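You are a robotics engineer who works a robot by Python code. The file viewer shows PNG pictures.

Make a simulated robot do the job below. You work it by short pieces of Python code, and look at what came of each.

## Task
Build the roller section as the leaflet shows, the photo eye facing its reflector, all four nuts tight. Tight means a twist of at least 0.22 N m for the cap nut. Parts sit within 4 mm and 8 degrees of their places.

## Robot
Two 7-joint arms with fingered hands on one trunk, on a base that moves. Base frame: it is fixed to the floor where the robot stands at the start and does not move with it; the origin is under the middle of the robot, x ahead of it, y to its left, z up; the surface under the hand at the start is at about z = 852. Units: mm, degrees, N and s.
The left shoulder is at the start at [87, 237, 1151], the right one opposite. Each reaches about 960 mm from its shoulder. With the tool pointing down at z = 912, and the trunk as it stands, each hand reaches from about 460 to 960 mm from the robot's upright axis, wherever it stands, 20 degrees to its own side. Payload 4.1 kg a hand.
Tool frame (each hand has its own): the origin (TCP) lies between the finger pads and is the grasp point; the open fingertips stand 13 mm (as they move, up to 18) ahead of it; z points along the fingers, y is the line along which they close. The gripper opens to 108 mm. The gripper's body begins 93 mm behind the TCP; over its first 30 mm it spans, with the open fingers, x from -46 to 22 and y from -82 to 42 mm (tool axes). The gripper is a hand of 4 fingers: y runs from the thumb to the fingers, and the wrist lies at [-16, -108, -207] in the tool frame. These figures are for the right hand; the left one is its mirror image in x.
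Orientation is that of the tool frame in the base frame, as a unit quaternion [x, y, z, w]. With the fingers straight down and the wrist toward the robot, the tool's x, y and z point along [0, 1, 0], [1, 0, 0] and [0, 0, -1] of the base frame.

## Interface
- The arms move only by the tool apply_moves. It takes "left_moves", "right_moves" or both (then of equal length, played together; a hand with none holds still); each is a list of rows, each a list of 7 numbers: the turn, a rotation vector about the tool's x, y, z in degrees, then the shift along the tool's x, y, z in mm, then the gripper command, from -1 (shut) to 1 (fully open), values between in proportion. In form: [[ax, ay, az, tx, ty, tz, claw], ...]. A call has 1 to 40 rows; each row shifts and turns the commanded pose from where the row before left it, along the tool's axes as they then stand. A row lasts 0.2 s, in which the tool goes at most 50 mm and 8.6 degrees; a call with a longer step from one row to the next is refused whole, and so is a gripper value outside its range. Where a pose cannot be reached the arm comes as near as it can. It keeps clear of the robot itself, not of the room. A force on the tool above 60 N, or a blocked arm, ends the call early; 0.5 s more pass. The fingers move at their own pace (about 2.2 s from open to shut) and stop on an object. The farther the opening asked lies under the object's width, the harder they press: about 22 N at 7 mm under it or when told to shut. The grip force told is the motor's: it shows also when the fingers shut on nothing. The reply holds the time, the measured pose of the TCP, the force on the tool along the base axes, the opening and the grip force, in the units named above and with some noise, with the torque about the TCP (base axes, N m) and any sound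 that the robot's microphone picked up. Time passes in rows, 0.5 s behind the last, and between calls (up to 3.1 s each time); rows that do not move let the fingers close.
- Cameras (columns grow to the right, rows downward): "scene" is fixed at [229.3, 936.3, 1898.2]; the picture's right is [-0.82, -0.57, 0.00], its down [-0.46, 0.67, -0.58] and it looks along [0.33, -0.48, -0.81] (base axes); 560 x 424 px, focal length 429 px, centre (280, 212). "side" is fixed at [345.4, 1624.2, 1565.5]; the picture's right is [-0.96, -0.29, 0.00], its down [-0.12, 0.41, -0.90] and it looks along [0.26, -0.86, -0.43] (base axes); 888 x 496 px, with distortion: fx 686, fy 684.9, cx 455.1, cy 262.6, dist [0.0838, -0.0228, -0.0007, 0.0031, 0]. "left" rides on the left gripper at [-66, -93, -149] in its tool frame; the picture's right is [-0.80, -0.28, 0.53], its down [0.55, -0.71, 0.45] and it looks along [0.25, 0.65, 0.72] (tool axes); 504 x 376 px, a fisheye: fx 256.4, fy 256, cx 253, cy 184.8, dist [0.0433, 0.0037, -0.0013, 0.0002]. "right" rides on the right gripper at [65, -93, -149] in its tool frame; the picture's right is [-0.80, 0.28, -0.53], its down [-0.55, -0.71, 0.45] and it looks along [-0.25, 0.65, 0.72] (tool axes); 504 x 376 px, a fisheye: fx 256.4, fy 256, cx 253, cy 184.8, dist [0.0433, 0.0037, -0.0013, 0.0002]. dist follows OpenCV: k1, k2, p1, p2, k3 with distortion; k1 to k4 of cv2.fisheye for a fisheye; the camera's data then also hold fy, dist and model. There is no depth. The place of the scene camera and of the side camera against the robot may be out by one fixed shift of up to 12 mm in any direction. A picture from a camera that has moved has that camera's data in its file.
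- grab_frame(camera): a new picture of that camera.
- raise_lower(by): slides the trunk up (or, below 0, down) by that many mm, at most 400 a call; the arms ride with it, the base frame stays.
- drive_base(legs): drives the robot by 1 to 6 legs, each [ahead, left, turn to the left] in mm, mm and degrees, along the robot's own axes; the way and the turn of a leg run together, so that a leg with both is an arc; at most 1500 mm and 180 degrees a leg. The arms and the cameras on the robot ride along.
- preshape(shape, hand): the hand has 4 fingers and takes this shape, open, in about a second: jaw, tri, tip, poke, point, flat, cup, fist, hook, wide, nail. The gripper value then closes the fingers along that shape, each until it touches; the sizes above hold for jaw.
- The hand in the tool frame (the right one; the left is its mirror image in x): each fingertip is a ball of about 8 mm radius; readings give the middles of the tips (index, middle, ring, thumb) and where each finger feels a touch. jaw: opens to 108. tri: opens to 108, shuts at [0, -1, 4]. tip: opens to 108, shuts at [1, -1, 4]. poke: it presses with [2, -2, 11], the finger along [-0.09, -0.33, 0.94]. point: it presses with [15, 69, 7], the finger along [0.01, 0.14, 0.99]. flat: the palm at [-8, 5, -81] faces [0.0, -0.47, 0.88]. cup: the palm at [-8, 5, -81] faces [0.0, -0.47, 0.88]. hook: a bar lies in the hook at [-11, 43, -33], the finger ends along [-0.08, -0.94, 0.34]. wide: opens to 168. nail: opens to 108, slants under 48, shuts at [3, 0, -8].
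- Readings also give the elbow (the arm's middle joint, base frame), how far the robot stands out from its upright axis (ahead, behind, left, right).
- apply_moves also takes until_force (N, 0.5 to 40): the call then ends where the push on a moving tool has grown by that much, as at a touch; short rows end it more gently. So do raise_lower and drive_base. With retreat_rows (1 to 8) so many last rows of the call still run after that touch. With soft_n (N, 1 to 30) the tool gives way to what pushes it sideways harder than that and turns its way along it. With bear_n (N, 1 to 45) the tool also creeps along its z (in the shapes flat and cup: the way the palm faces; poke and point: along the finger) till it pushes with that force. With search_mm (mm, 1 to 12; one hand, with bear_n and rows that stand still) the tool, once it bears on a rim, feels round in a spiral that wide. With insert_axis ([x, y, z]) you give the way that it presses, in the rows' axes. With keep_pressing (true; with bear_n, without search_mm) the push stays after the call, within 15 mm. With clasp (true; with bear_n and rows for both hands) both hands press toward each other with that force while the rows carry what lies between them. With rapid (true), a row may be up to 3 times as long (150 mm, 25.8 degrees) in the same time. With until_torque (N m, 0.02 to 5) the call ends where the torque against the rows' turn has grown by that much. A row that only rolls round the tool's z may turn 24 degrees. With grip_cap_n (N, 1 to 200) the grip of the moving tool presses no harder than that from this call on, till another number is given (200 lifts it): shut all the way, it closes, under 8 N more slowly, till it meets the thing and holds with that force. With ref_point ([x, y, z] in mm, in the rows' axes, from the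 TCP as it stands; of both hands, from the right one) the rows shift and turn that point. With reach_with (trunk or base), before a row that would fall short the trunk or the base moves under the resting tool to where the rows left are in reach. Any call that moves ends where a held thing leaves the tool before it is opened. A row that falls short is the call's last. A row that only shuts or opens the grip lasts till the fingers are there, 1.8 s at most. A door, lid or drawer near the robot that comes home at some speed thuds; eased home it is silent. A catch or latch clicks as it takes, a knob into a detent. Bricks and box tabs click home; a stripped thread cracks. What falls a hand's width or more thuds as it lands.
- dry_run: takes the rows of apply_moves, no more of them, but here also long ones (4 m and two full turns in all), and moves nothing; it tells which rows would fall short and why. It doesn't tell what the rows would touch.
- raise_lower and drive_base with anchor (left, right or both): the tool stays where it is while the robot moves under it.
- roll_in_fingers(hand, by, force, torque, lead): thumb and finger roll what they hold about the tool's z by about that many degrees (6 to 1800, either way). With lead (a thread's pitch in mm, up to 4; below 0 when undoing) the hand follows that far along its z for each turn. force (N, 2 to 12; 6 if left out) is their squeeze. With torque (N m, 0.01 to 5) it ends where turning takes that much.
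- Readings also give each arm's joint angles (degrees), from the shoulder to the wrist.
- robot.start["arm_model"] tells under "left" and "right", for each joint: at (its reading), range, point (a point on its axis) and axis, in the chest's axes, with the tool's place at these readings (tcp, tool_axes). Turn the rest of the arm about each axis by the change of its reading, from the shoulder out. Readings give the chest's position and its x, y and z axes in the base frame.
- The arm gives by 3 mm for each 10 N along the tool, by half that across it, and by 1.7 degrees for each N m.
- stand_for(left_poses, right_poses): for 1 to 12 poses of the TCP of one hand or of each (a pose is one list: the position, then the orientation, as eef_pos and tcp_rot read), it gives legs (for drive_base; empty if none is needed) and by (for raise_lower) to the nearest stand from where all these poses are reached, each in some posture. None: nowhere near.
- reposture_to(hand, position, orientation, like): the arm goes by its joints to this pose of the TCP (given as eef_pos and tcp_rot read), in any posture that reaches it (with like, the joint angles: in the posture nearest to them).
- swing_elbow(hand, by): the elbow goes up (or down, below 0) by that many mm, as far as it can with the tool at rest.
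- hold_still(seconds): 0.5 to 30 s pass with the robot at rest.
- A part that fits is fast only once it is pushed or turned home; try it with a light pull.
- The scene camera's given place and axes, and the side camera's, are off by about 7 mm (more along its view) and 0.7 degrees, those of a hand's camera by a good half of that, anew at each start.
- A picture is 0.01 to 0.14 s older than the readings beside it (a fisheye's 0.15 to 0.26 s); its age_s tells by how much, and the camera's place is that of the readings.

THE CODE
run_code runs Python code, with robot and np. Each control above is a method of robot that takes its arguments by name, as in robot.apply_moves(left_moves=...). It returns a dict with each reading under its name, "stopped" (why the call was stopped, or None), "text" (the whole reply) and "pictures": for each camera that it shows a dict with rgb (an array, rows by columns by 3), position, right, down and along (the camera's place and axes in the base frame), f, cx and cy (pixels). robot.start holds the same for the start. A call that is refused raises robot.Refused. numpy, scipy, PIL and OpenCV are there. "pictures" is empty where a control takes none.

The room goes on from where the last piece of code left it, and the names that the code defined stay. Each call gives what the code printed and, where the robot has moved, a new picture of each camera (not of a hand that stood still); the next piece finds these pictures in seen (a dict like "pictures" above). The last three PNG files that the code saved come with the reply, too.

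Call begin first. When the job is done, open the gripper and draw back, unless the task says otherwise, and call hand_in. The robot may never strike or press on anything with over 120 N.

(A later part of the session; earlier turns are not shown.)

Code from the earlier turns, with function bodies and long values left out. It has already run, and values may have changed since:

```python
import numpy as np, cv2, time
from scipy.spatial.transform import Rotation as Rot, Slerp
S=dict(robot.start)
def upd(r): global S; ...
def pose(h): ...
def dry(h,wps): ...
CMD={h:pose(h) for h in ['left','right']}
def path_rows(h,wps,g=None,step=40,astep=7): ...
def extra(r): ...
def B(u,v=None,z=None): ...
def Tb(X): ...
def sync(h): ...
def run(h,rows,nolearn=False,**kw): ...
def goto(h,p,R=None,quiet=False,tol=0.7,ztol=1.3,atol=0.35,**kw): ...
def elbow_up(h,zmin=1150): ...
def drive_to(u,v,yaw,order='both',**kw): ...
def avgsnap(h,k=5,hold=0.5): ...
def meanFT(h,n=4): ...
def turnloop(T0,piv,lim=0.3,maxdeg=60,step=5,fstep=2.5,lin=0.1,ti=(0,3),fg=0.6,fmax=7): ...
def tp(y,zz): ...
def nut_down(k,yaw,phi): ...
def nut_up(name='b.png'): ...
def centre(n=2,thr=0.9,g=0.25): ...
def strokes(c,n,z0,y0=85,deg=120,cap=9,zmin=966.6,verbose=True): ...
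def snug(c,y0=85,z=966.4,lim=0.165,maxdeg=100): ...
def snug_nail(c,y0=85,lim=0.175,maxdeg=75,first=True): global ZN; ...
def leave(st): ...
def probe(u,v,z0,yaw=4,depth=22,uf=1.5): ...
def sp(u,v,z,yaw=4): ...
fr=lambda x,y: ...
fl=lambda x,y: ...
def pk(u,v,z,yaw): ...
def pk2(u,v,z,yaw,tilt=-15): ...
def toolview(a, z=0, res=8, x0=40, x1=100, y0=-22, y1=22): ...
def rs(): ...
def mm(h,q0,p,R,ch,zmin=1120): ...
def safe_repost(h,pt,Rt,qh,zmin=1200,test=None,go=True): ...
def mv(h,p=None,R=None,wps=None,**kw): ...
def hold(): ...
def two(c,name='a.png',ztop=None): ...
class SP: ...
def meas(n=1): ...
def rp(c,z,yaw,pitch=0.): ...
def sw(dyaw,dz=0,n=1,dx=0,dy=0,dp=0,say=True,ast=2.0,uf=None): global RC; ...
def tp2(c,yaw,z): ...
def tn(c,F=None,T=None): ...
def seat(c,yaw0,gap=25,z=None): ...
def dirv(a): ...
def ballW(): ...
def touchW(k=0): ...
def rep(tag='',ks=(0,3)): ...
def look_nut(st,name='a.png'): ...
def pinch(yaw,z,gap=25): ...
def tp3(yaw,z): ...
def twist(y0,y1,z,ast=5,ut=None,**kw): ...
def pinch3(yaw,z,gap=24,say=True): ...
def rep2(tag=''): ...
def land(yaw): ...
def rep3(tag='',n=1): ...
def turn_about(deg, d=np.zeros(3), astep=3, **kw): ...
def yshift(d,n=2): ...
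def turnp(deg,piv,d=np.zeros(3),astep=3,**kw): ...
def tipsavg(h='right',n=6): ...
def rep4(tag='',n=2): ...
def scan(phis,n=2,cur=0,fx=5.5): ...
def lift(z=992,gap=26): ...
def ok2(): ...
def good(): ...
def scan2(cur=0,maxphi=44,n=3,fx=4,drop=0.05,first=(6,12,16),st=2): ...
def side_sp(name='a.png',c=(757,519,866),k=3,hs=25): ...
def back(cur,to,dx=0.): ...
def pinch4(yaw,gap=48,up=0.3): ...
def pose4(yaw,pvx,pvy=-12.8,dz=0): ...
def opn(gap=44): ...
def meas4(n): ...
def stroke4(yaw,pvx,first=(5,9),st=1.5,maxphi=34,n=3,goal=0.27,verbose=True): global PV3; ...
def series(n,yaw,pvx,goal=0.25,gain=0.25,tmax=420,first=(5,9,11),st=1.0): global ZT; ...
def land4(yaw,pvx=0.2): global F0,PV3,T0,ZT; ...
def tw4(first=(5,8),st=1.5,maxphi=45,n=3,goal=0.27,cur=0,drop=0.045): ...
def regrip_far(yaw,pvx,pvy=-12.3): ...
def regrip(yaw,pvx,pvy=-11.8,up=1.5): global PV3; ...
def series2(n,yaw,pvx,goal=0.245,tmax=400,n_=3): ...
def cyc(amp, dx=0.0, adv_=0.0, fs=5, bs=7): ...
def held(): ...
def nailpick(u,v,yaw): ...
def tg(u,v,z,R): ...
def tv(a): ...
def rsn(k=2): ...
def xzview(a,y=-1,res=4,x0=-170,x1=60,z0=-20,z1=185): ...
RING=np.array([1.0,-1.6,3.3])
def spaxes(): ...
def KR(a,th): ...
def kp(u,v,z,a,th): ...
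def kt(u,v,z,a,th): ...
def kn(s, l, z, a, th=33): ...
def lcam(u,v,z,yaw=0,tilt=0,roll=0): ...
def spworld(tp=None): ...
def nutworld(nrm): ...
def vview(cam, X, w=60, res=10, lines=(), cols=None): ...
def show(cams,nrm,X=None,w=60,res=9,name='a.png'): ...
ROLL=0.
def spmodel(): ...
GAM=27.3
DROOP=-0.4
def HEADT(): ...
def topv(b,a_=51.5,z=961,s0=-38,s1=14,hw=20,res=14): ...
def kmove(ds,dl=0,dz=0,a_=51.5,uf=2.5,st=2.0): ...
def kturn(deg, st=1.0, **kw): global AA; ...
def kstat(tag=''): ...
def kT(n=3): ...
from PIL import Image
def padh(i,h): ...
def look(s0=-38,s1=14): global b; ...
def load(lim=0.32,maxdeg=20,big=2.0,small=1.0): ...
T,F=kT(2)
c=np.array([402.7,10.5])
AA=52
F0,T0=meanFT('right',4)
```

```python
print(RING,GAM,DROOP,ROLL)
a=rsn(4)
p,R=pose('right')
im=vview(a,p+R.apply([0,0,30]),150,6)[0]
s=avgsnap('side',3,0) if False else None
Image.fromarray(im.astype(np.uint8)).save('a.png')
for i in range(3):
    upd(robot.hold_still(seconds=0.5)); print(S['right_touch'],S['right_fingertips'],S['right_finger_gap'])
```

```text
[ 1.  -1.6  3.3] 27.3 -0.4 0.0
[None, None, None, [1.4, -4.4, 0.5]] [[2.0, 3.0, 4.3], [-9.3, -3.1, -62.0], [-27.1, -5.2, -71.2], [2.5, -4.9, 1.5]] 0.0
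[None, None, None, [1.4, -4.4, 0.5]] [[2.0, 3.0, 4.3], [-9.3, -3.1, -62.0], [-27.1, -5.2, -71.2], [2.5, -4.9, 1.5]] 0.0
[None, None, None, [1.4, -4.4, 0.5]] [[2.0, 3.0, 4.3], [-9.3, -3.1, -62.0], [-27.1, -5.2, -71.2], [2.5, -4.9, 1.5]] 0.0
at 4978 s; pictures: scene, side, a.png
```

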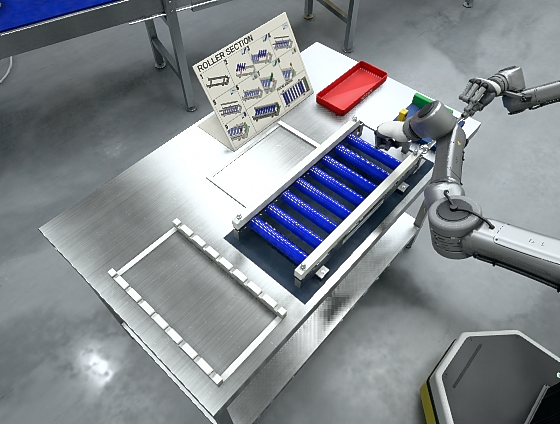

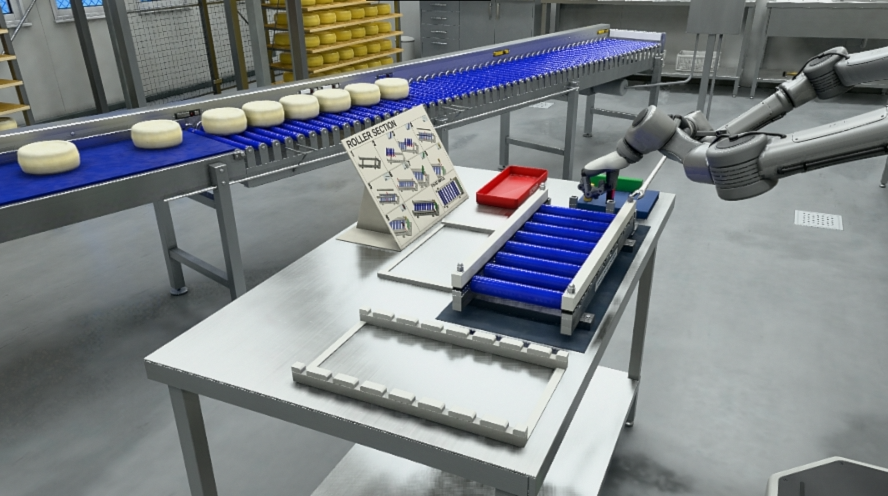

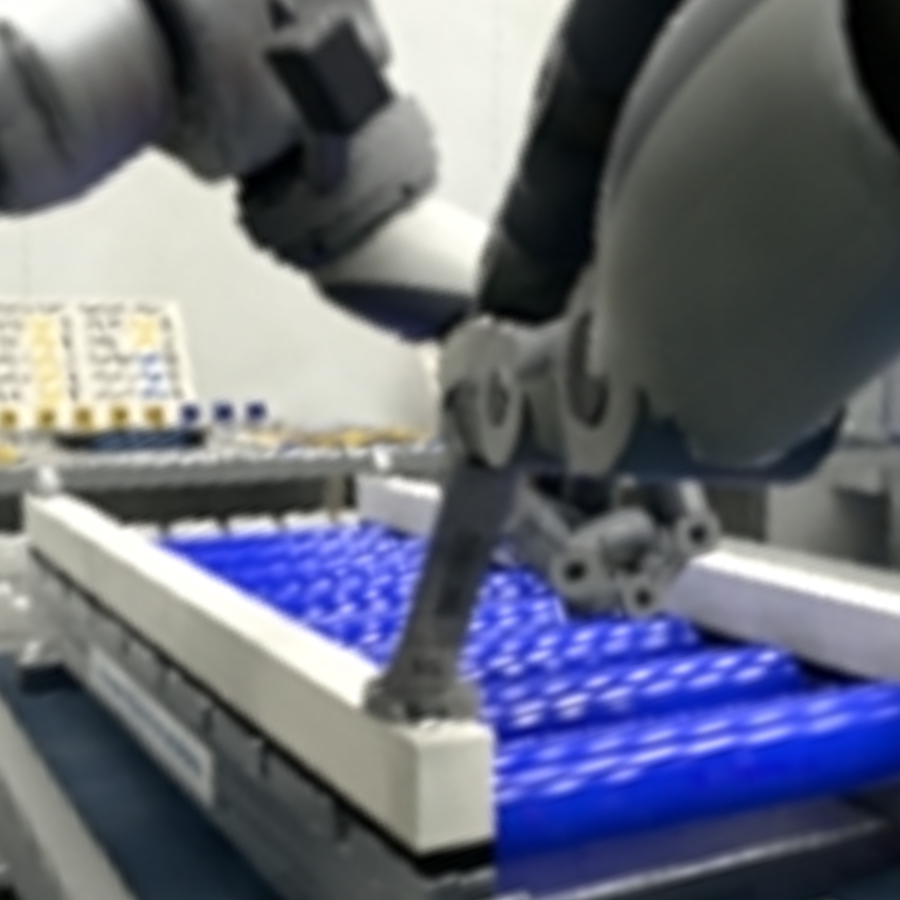

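```python
DROOP=3.6
AA=50.5
r=goto('right',*kn(-23,9.5,962,55.5))
print(kT(2),hold())
look()
```

```text
goto right True T [ 346.16 -127.17 1044.8 ] err [-0.02 -0.53 -1.28] [-0.01  0.15 -0.31] elb [ -41. -406. 1193.] gap 0.0 tries 1
(np.float64(0.032634689892194355), array([-0.37, -0.17, -0.04])) ([None, None, [1.4, -4.4, 0.5]], 0.0, 17.5)
at 4981 s; pictures: scene, right, side, a.png
```

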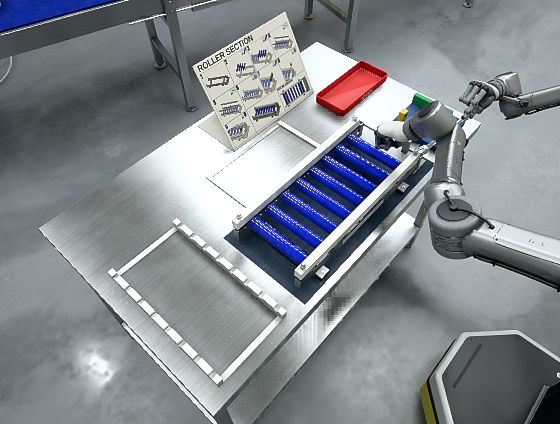

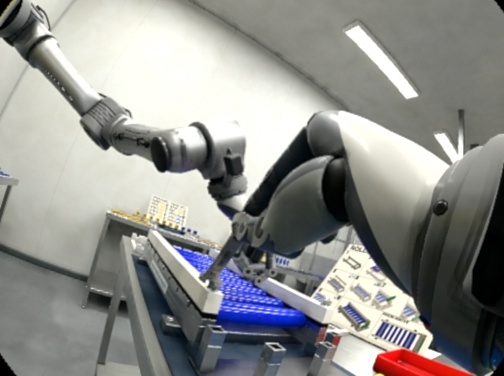

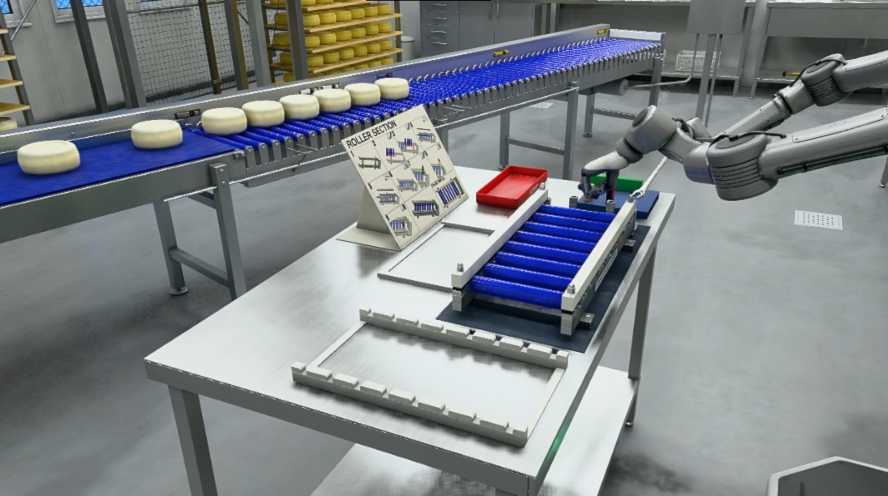

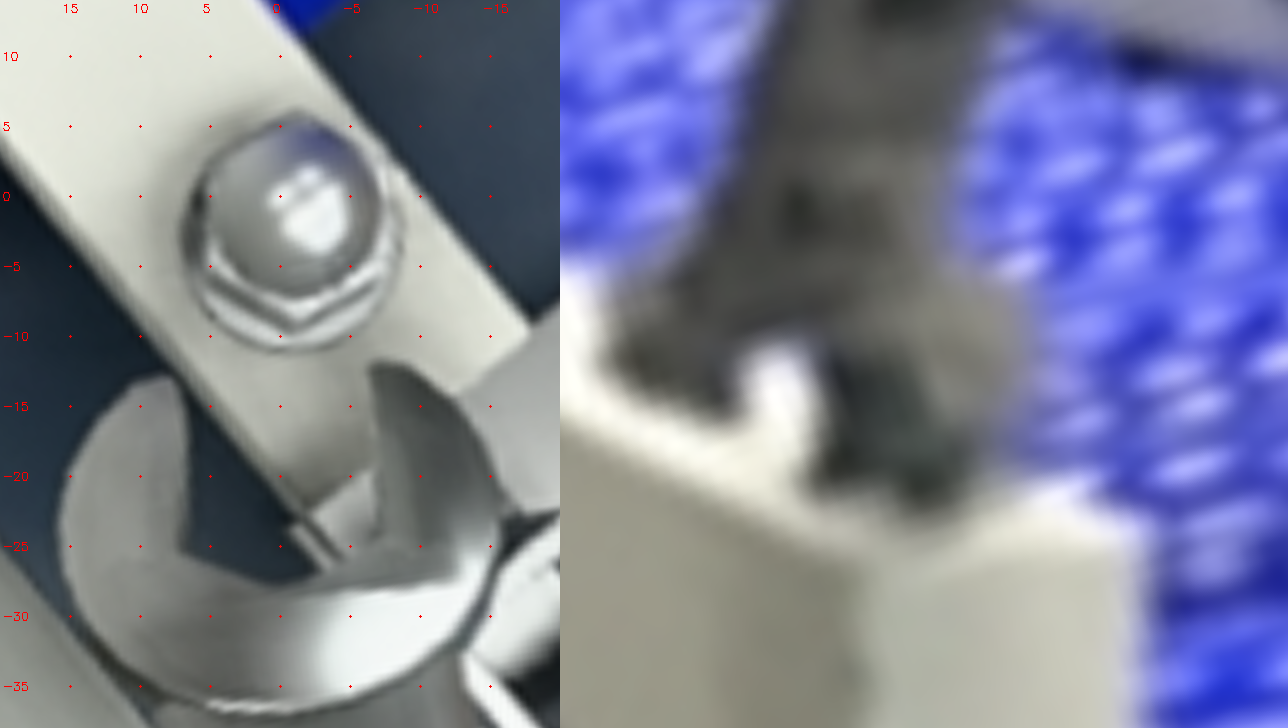

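```python
def kroll(deg,s=-22,l=0,z=962,th=33):
    an=np.radians(AA); t=np.radians(th); j=B(np.cos(t)*np.cos(an),np.cos(t)*np.sin(an),-np.sin(t))
    X=B(c[0]+s*np.cos(an)-l*np.sin(an),c[1]+s*np.sin(an)+l*np.cos(an),z); p,R=CMD['right']; Q=Rot.from_rotvec(j*np.radians(deg))
    return run('right',path_rows('right',[(X+Q.apply(p-X),Q*R)],astep=2,step=5),nolearn=True)
kroll(4); kmove(0,-1.5,-1.0,a_=AA,uf=None)
print(kT(2),hold(),Tb(pose('right')[0]))
look()
```

```text
(np.float64(0.02534121915824582), array([-0.08, -0.17, -0.13])) ([None, None, [1.4, -4.4, 0.5]], 0.0, 17.3) [ 346.74 -130.72 1041.4 ]
at 4985 s; pictures: scene, right, side, a.png
```

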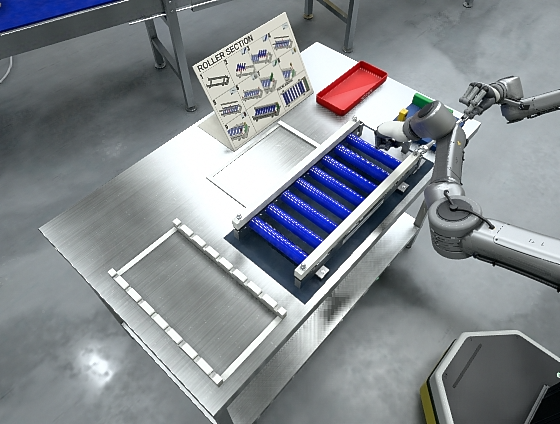

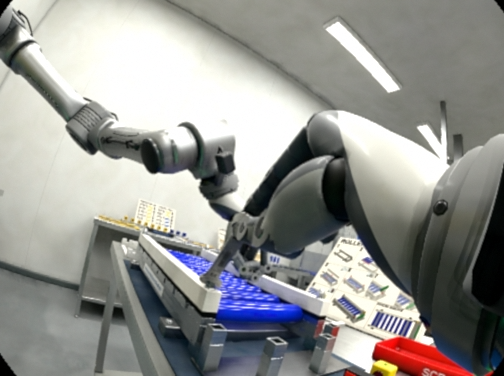

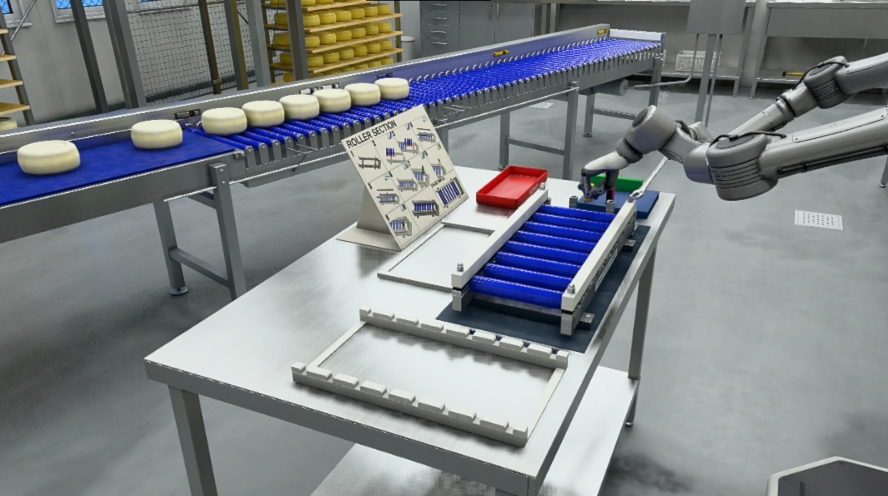

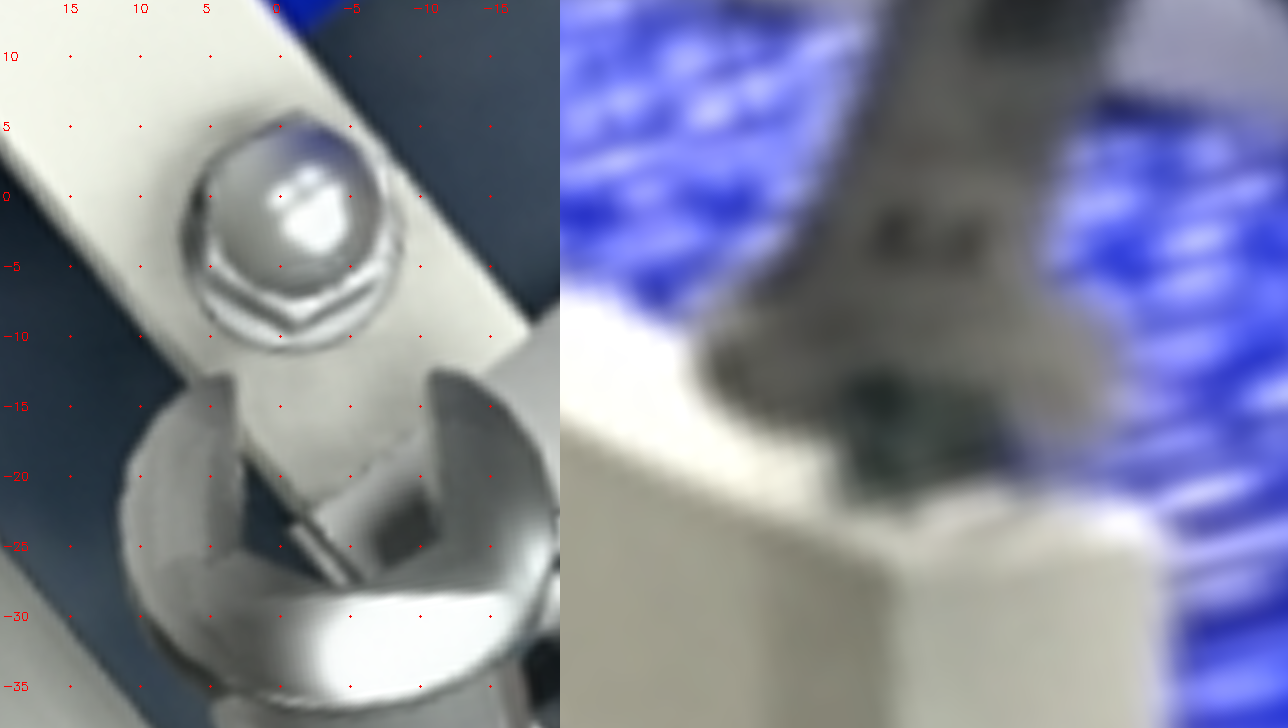

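```python
kmove(0,2.3,0,a_=AA,uf=None)
r=kmove(17,0,0,a_=AA,uf=2.5,st=2.0); print(r['stopped'],extra(r)); print(kT(3), Tb(pose('right')[0]))
look()
```

```text
None 
(np.float64(0.018364502889500825), array([-0.56, -0.18, -0.03])) [ 355.36 -114.62 1041.1 ]
at 4990 s; pictures: scene, right, side, a.png
```

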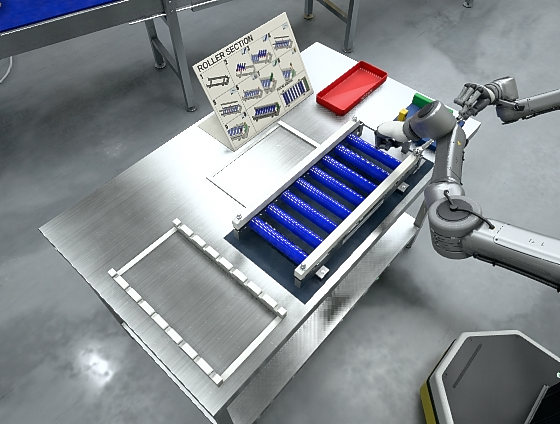

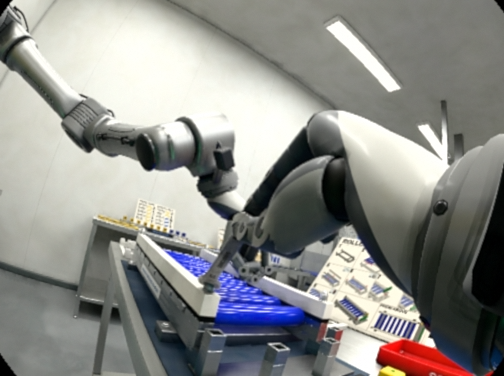

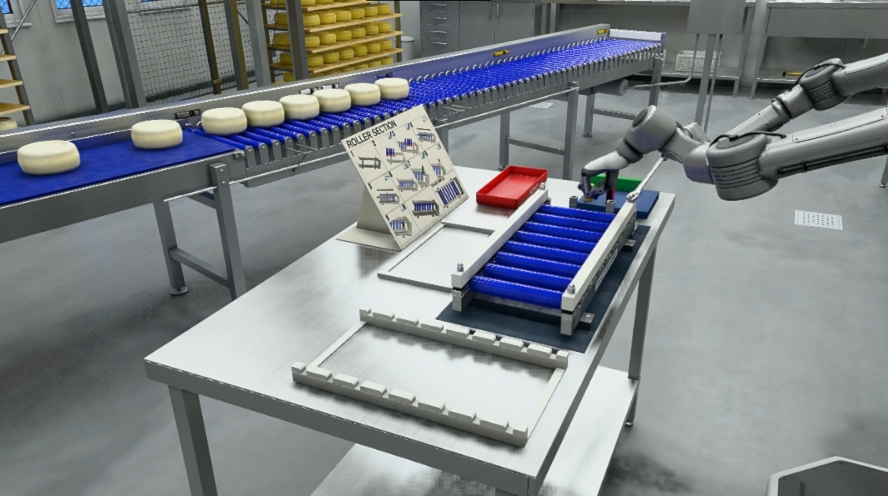

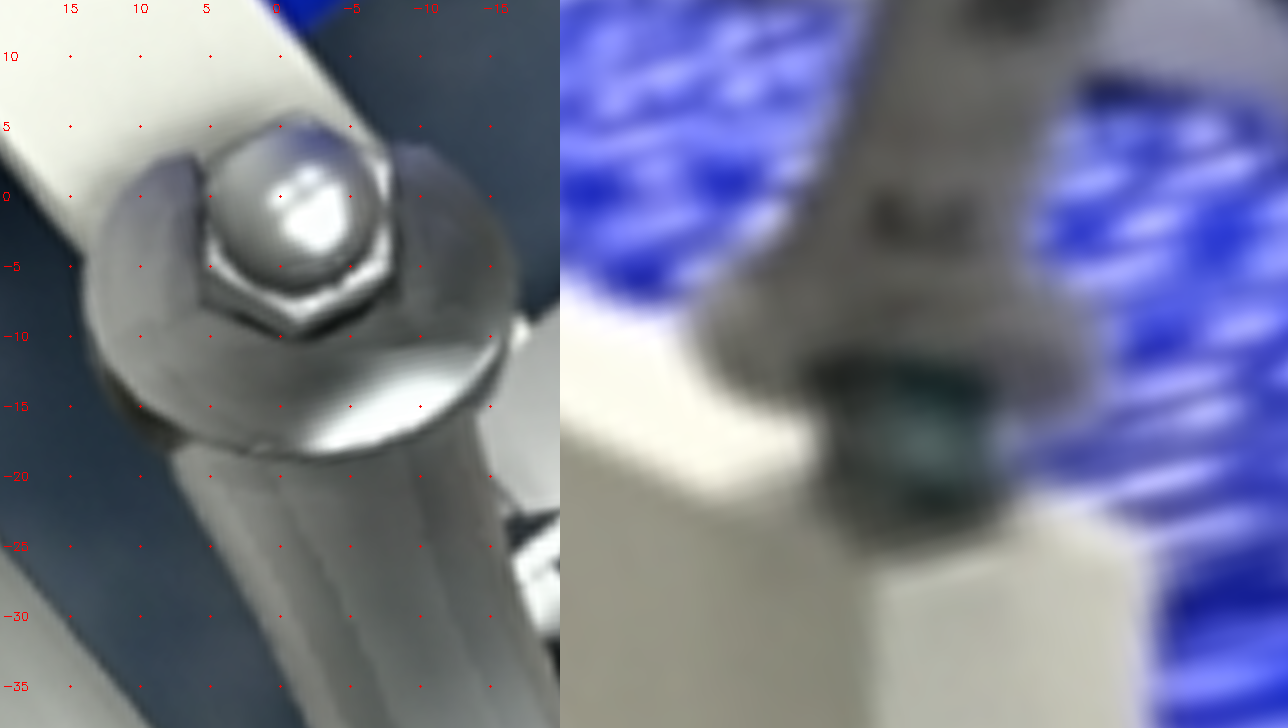

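```python
r=kmove(1.0,0,-3,a_=AA,uf=1.5,st=1.0); print(r['stopped'],kT(2))
load(0.32,15,big=3)
look()
```

```text
None (np.float64(0.021295037876020138), array([-0.45, -0.12,  0.12]))
AA 47.5 T -0.002 [-0.19 -0.05  0.1 ] 
AA 44.5 T 0.300 [ 0.49 -2.04 -0.1 ] 
AA 43.5 T 0.347 [-0.67 -2.58  0.83]
at 5004 s; pictures: scene, right, side, a.png
```

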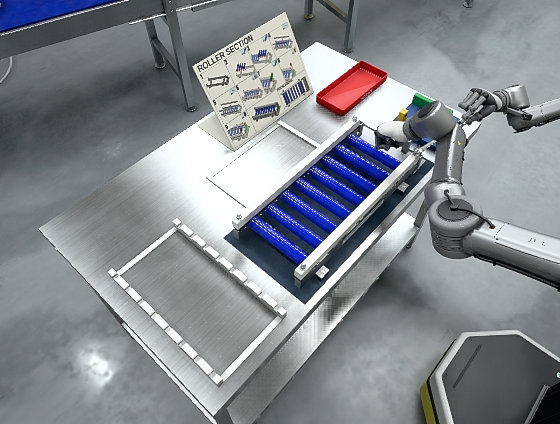

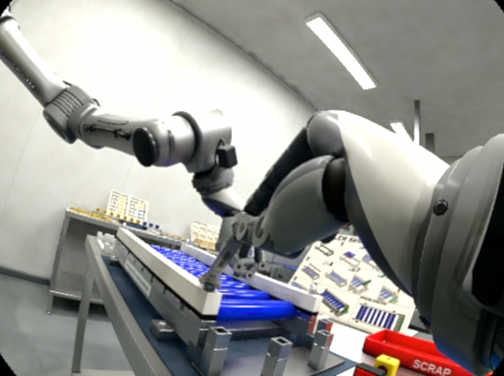

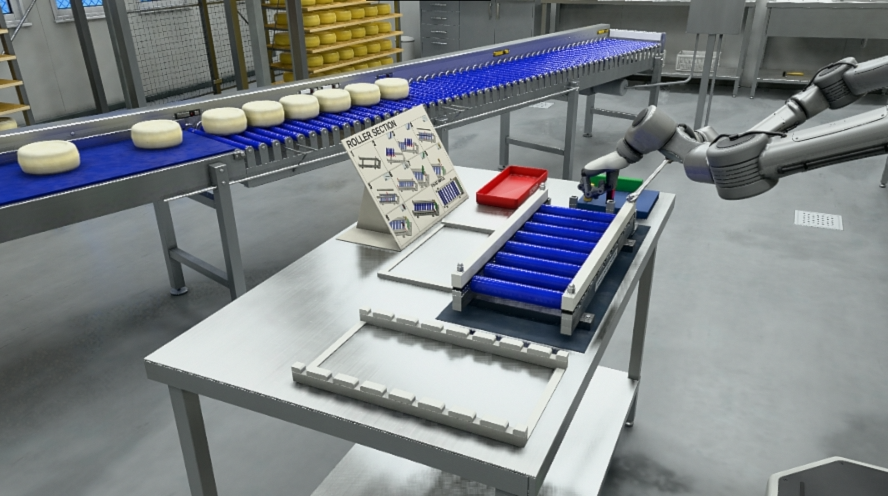

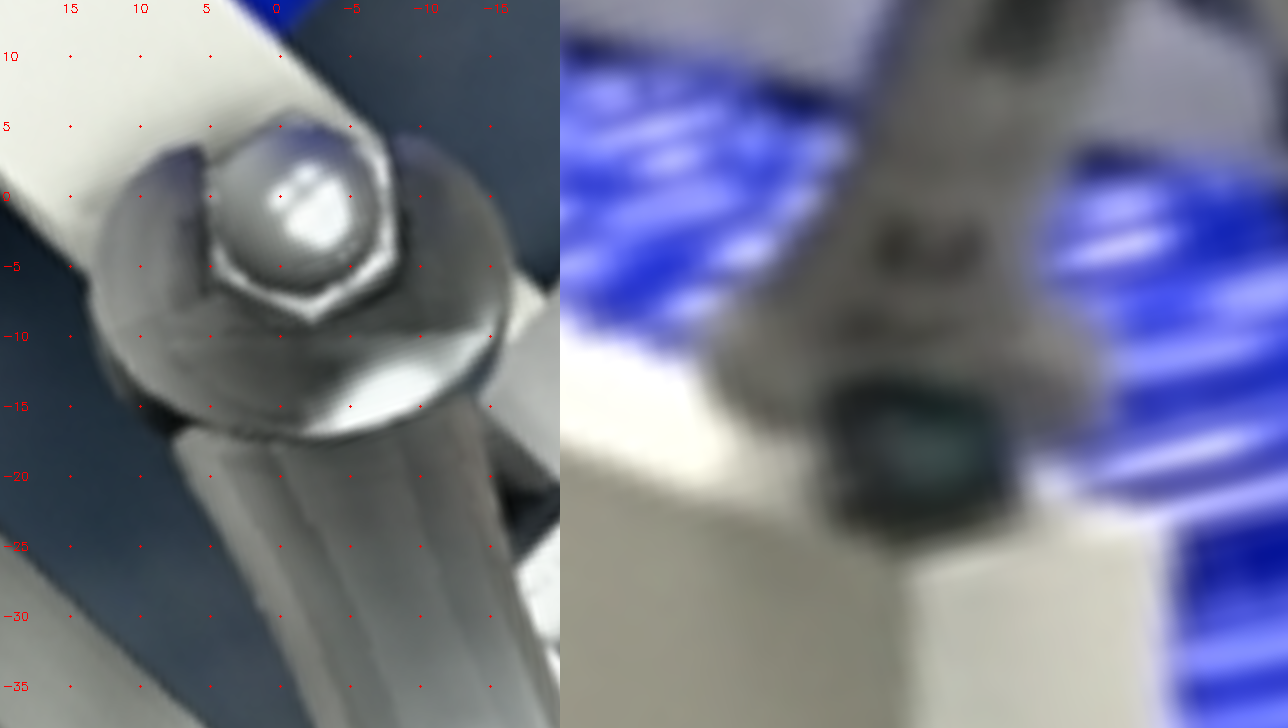

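```python
r=kturn(3.5); print(AA,kT(3))
def kpitch_wps(deg,z=960,st=2):
    an=np.radians(AA); g=B(-np.sin(an),np.cos(an),0); X=B(*c,z); p,R=CMD['right']; n=int(np.ceil(abs(deg)/st)); w=[]
    for i in range(1,n+1):
        Q=Rot.from_rotvec(-g*np.radians(deg*i/n)); w.append((X+Q.apply(p-X),Q*R))
    return w
def handpts(p,R):
    for nm,q in [('tcp',[0,0,0]),('thumbbase',[0,-60,-90]),('thumb2',[-40,-70,-140]),('cam',[65,-93,-149]),('wrist',[-16,-108,-207])]:
        print(nm,np.round(Tb(p+R.apply(q))),end=' ')
    print()
handpts(*CMD['right'])
for d in (12,20,25):
    w=kpitch_wps(d); handpts(*w[-1]); print(dry('right',w)[:150])
print(Tb(S['right_elbow']))
```

```text
47.0 (np.float64(0.022248378187516724), array([ 0.03, -0.01,  0.27]))
tcp [ 349. -112. 1038.] thumbbase [ 316. -213. 1021.] thumb2 [ 343. -272. 1022.] cam [ 236. -261. 1034.] wrist [ 298. -340. 1022.] 
tcp [ 339. -121. 1010.] thumbbase [ 310. -219.  974.] thumb2 [ 338. -278.  969.] cam [ 230. -267.  968.] wrist [ 294. -344.  953.] 
every row is in reach
right fingertips at the last pose, as now bent (base frame): [[320.0, -161.0, 1013.0], [308.0, -228.0, 1021.0], [322.0, -242.0, 
tcp [ 336. -125.  990.] thumbbase [ 310. -219.  941.] thumb2 [ 338. -277.  933.] cam [ 232. -266.  923.] wrist [ 297. -341.  907.] 
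every row is in reach
right fingertips at the last pose, as now bent (base frame): [[316.0, -165.0, 993.0], [304.0, -232.0, 994.0], [317.0, -246.0, 99
tcp [ 334. -127.  977.] thumbbase [ 312. -217.  921.] thumb2 [ 341. -274.  911.] cam [ 235. -263.  895.] wrist [ 301. -336.  878.] 
every row is in reach
right fingertips at the last pose, as now bent (base frame): [[313.0, -166.0, 981.0], [301.0, -233.0, 977.0], [315.0, -247.0, 97
[   0.19 -411.18 1187.1 ]
at 5007 s; pictures: scene, right, side
```

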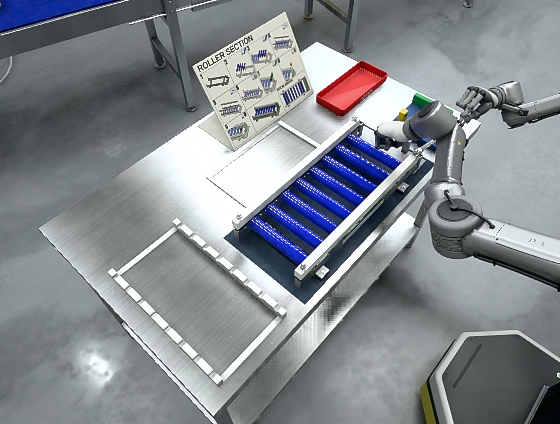

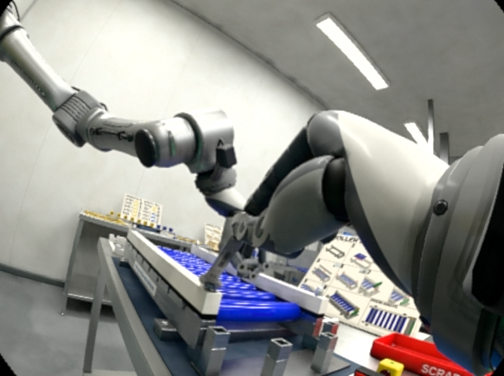

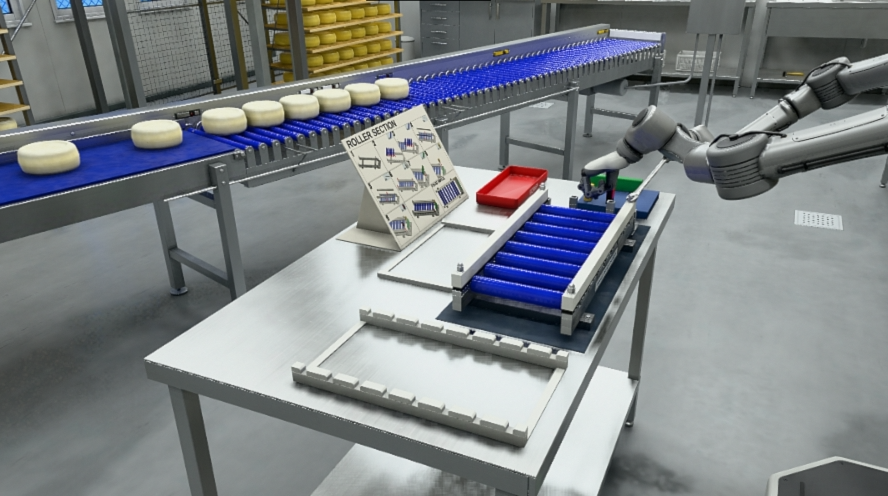

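```python
w=kpitch_wps(17,st=1.0)
r=run('right',path_rows('right',w,astep=8),nolearn=True,until_force=3); print(r['stopped'],extra(r)); print(kT(3),hold())
handpts(*pose('right'))
look()
```

```text
None 
(np.float64(0.01582873678886801), array([-0.54, -0.13,  0.42])) ([None, None, [1.4, -4.4, 0.5]], 0.0, 17.5)
tcp [ 337. -123.  999.] thumbbase [ 310. -219.  955.] thumb2 [ 337. -277.  948.] cam [ 230. -266.  941.] wrist [ 295. -342.  926.]
at 5013 s; pictures: scene, right, side, a.png
```

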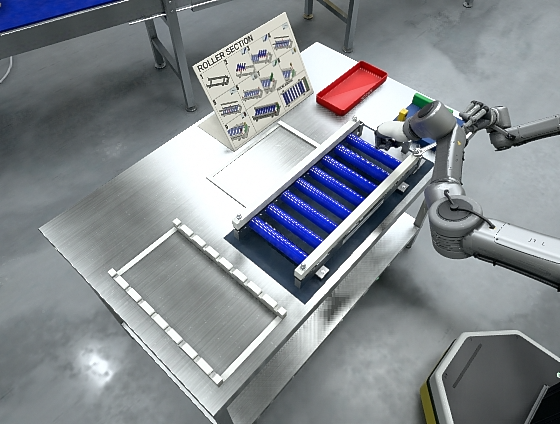

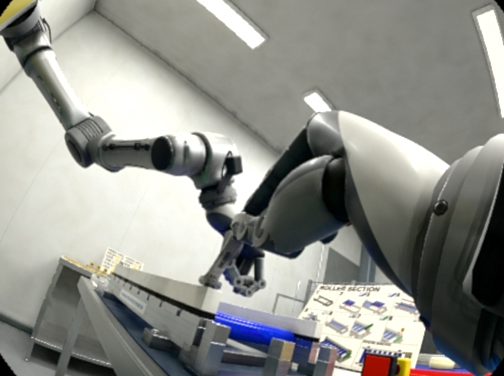

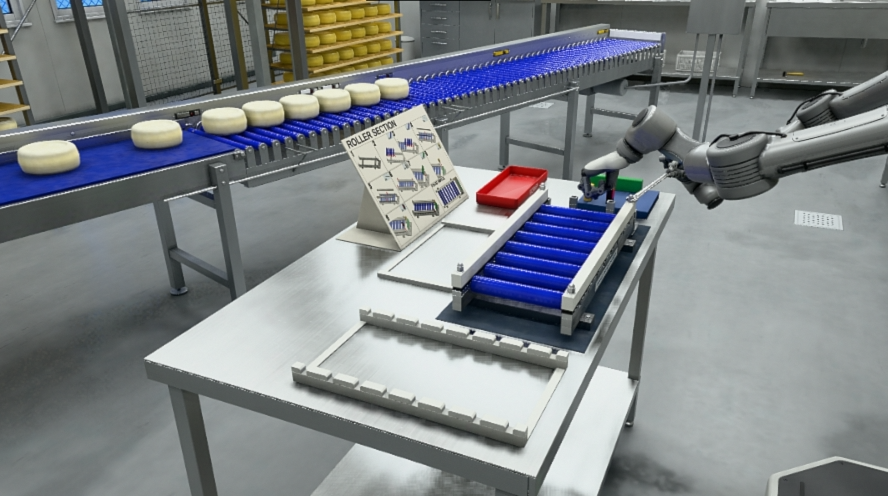

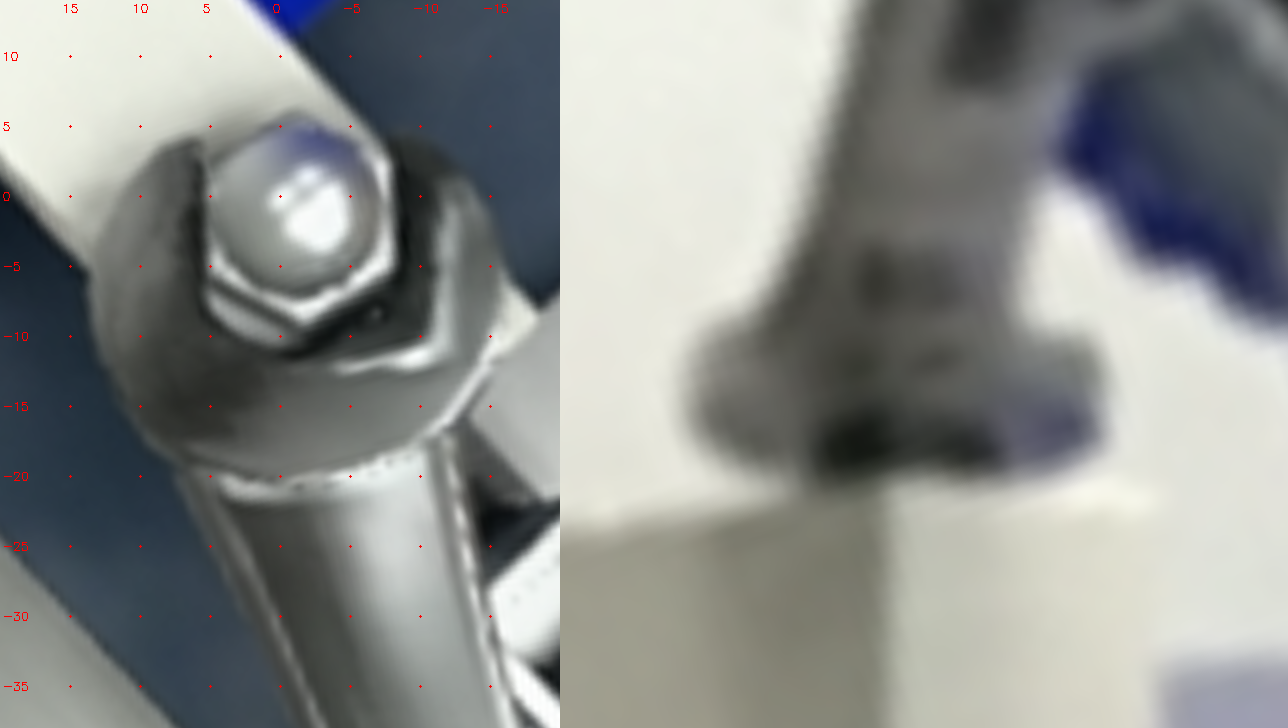

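```python
r=kmove(2.0,0,0,a_=AA+2,uf=2,st=1.0); print(r['stopped'],kT(2))
load(0.32,12,big=1.5)
look()
```

```text
None (np.float64(0.03061522958825099), array([-0.7 , -0.25,  0.36]))
AA 45.5 T 0.100 [ 0.24 -0.6   0.34] 
AA 44.0 T 0.316 [ 1.56 -1.74 -0.15] 
AA 43.0 T 0.258 [ 0.57 -1.72  0.12] 
AA 42.0 T 0.242 [-0.45 -1.78  0.31] 
AA 41.0 T 0.339 [ 0.4  -2.1   0.21]
at 5032 s; pictures: scene, right, side, a.png
```

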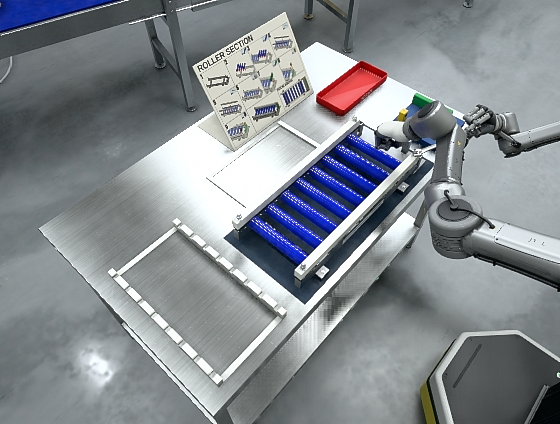

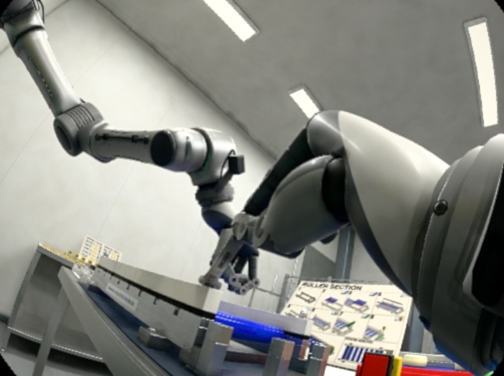

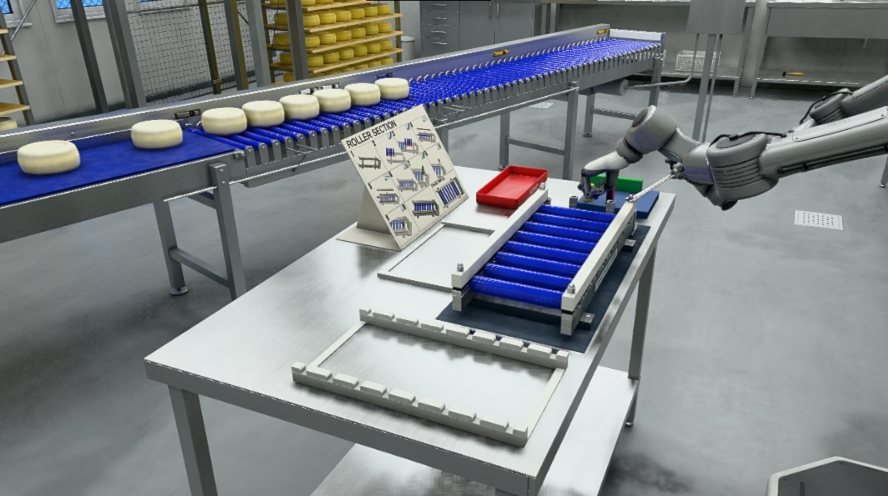

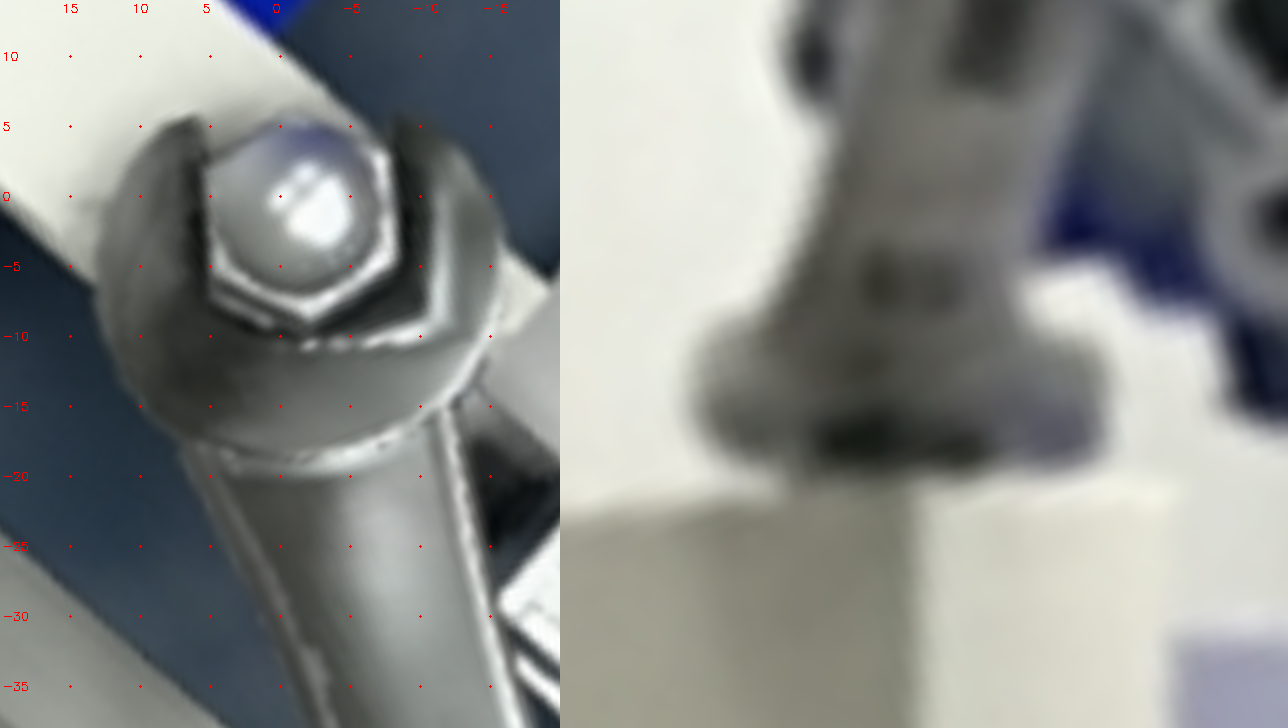

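```python
def load2(lim=0.38,maxdeg=12,d=1.5):
    tot=0
    while tot<maxdeg:
        r=kturn(-d,st=0.75); tot+=d
        T,F=kT(4)
        print('AA %.1f T %.3f'%(AA,T),F,r['stopped'] or '',extra(r))
        if r['stopped'] or T>lim or abs(F[0])>5 or abs(F[2])>5: break
load2(0.38,9)
look()
```

```text
AA 39.5 T 0.288 [ 0.38 -1.79 -0.03]  
AA 38.0 T 0.275 [ 0.05 -1.9   0.2 ]  
AA 36.5 T 0.237 [-0.42 -1.69  0.39]  
AA 35.0 T 0.354 [ 0.51 -2.35  0.08]  
AA 33.5 T 0.333 [ 0.74 -1.89  0.42]  
AA 32.0 T 0.390 [ 0.15 -2.53  0.17]
at 5050 s; pictures: scene, right, side, a.png
```

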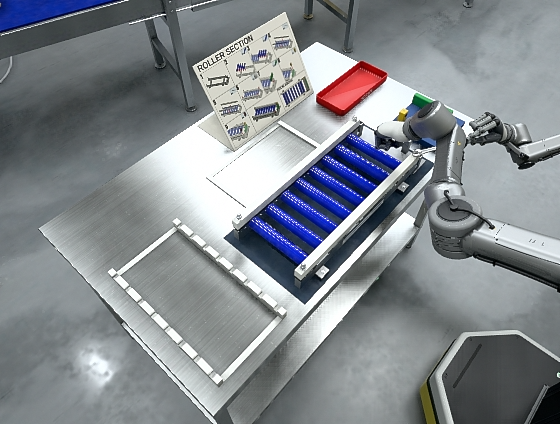

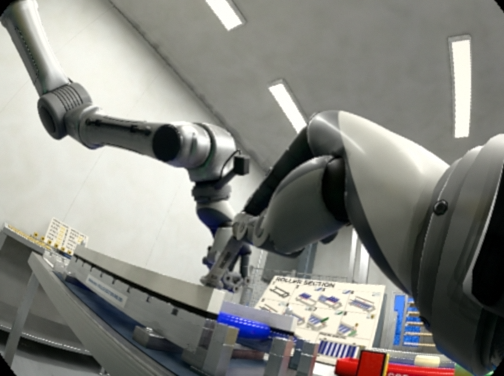

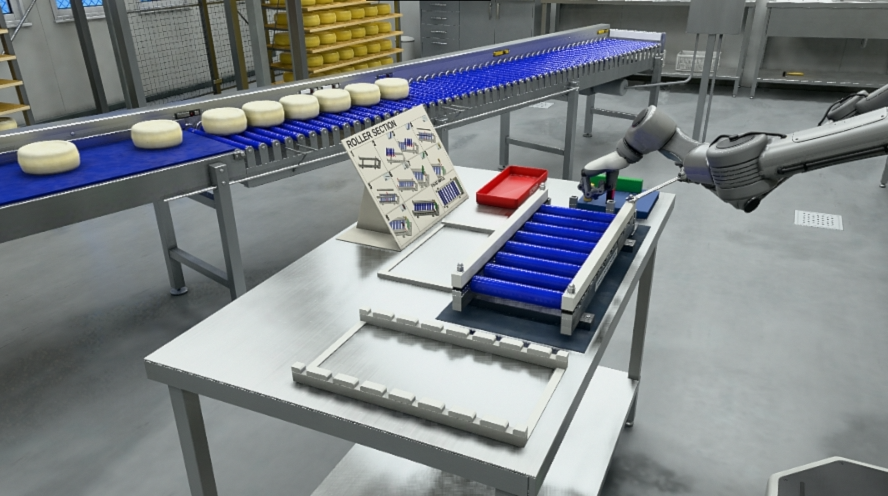

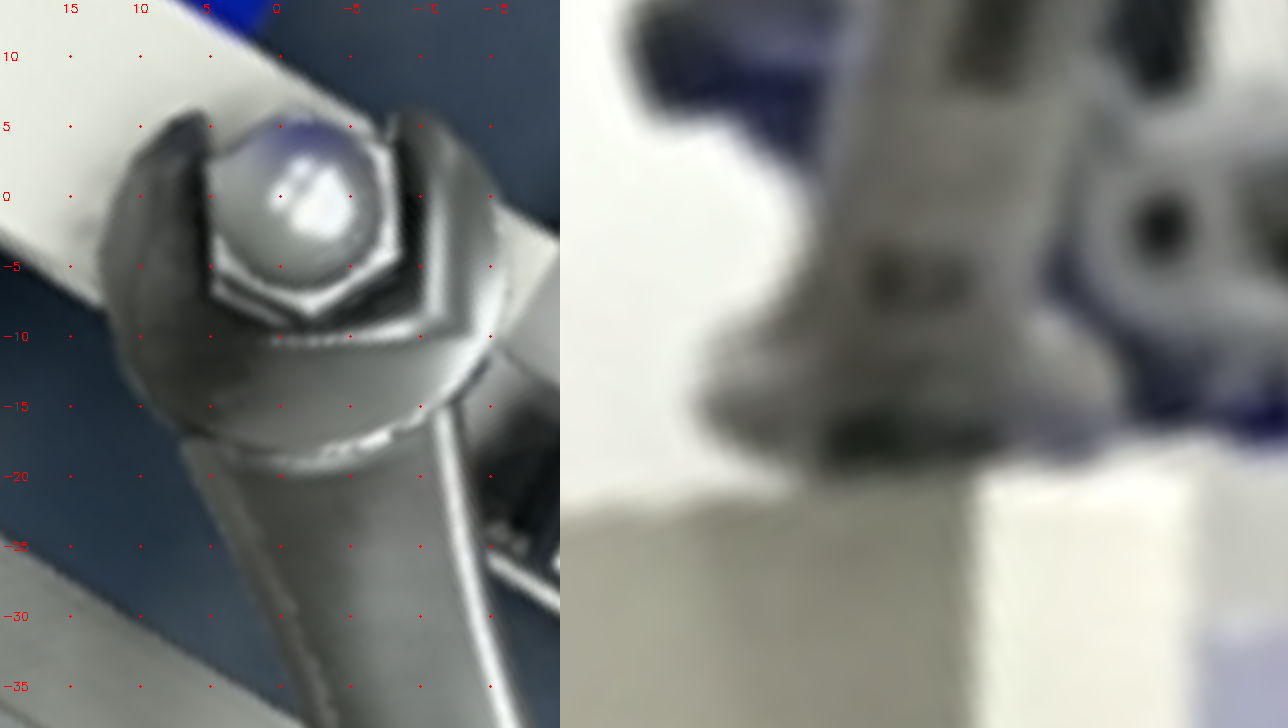

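```python
r=kturn(3.0); print(AA,kT(3))
w=kpitch_wps(14,st=1.0); handpts(*w[-1]); t=dry('right',w); print(t[:100])
if t.startswith('every'):
    r=run('right',path_rows('right',w,astep=8),nolearn=True,until_force=3); print(r['stopped'],extra(r)); print(kT(3),hold())
    handpts(*pose('right')); print(Tb(S['right_elbow']))
look()
```

```text
35.0 (np.float64(0.02532288789526286), array([ 0.09, -0.27,  0.14]))
tcp [ 308. -109.  962.] thumbbase [ 273. -189.  898.] thumb2 [ 290. -250.  886.] cam [ 190. -216.  863.] wrist [ 241. -301.  845.] 
every row is in reach
right fingertips at the last pose, as now bent (base frame): [[290.0, -144.0, 
None 
(np.float64(-3.026937074729341e-05), array([-1.  , -0.22,  0.03])) ([None, None, [1.4, -4.4, 0.5]], 0.0, 17.0)
tcp [ 307. -108.  963.] thumbbase [ 272. -189.  900.] thumb2 [ 289. -250.  888.] cam [ 189. -216.  866.] wrist [ 240. -301.  848.] 
[ -32.13 -339.26 1059.1 ]
at 5058 s; pictures: scene, right, side, a.png
```

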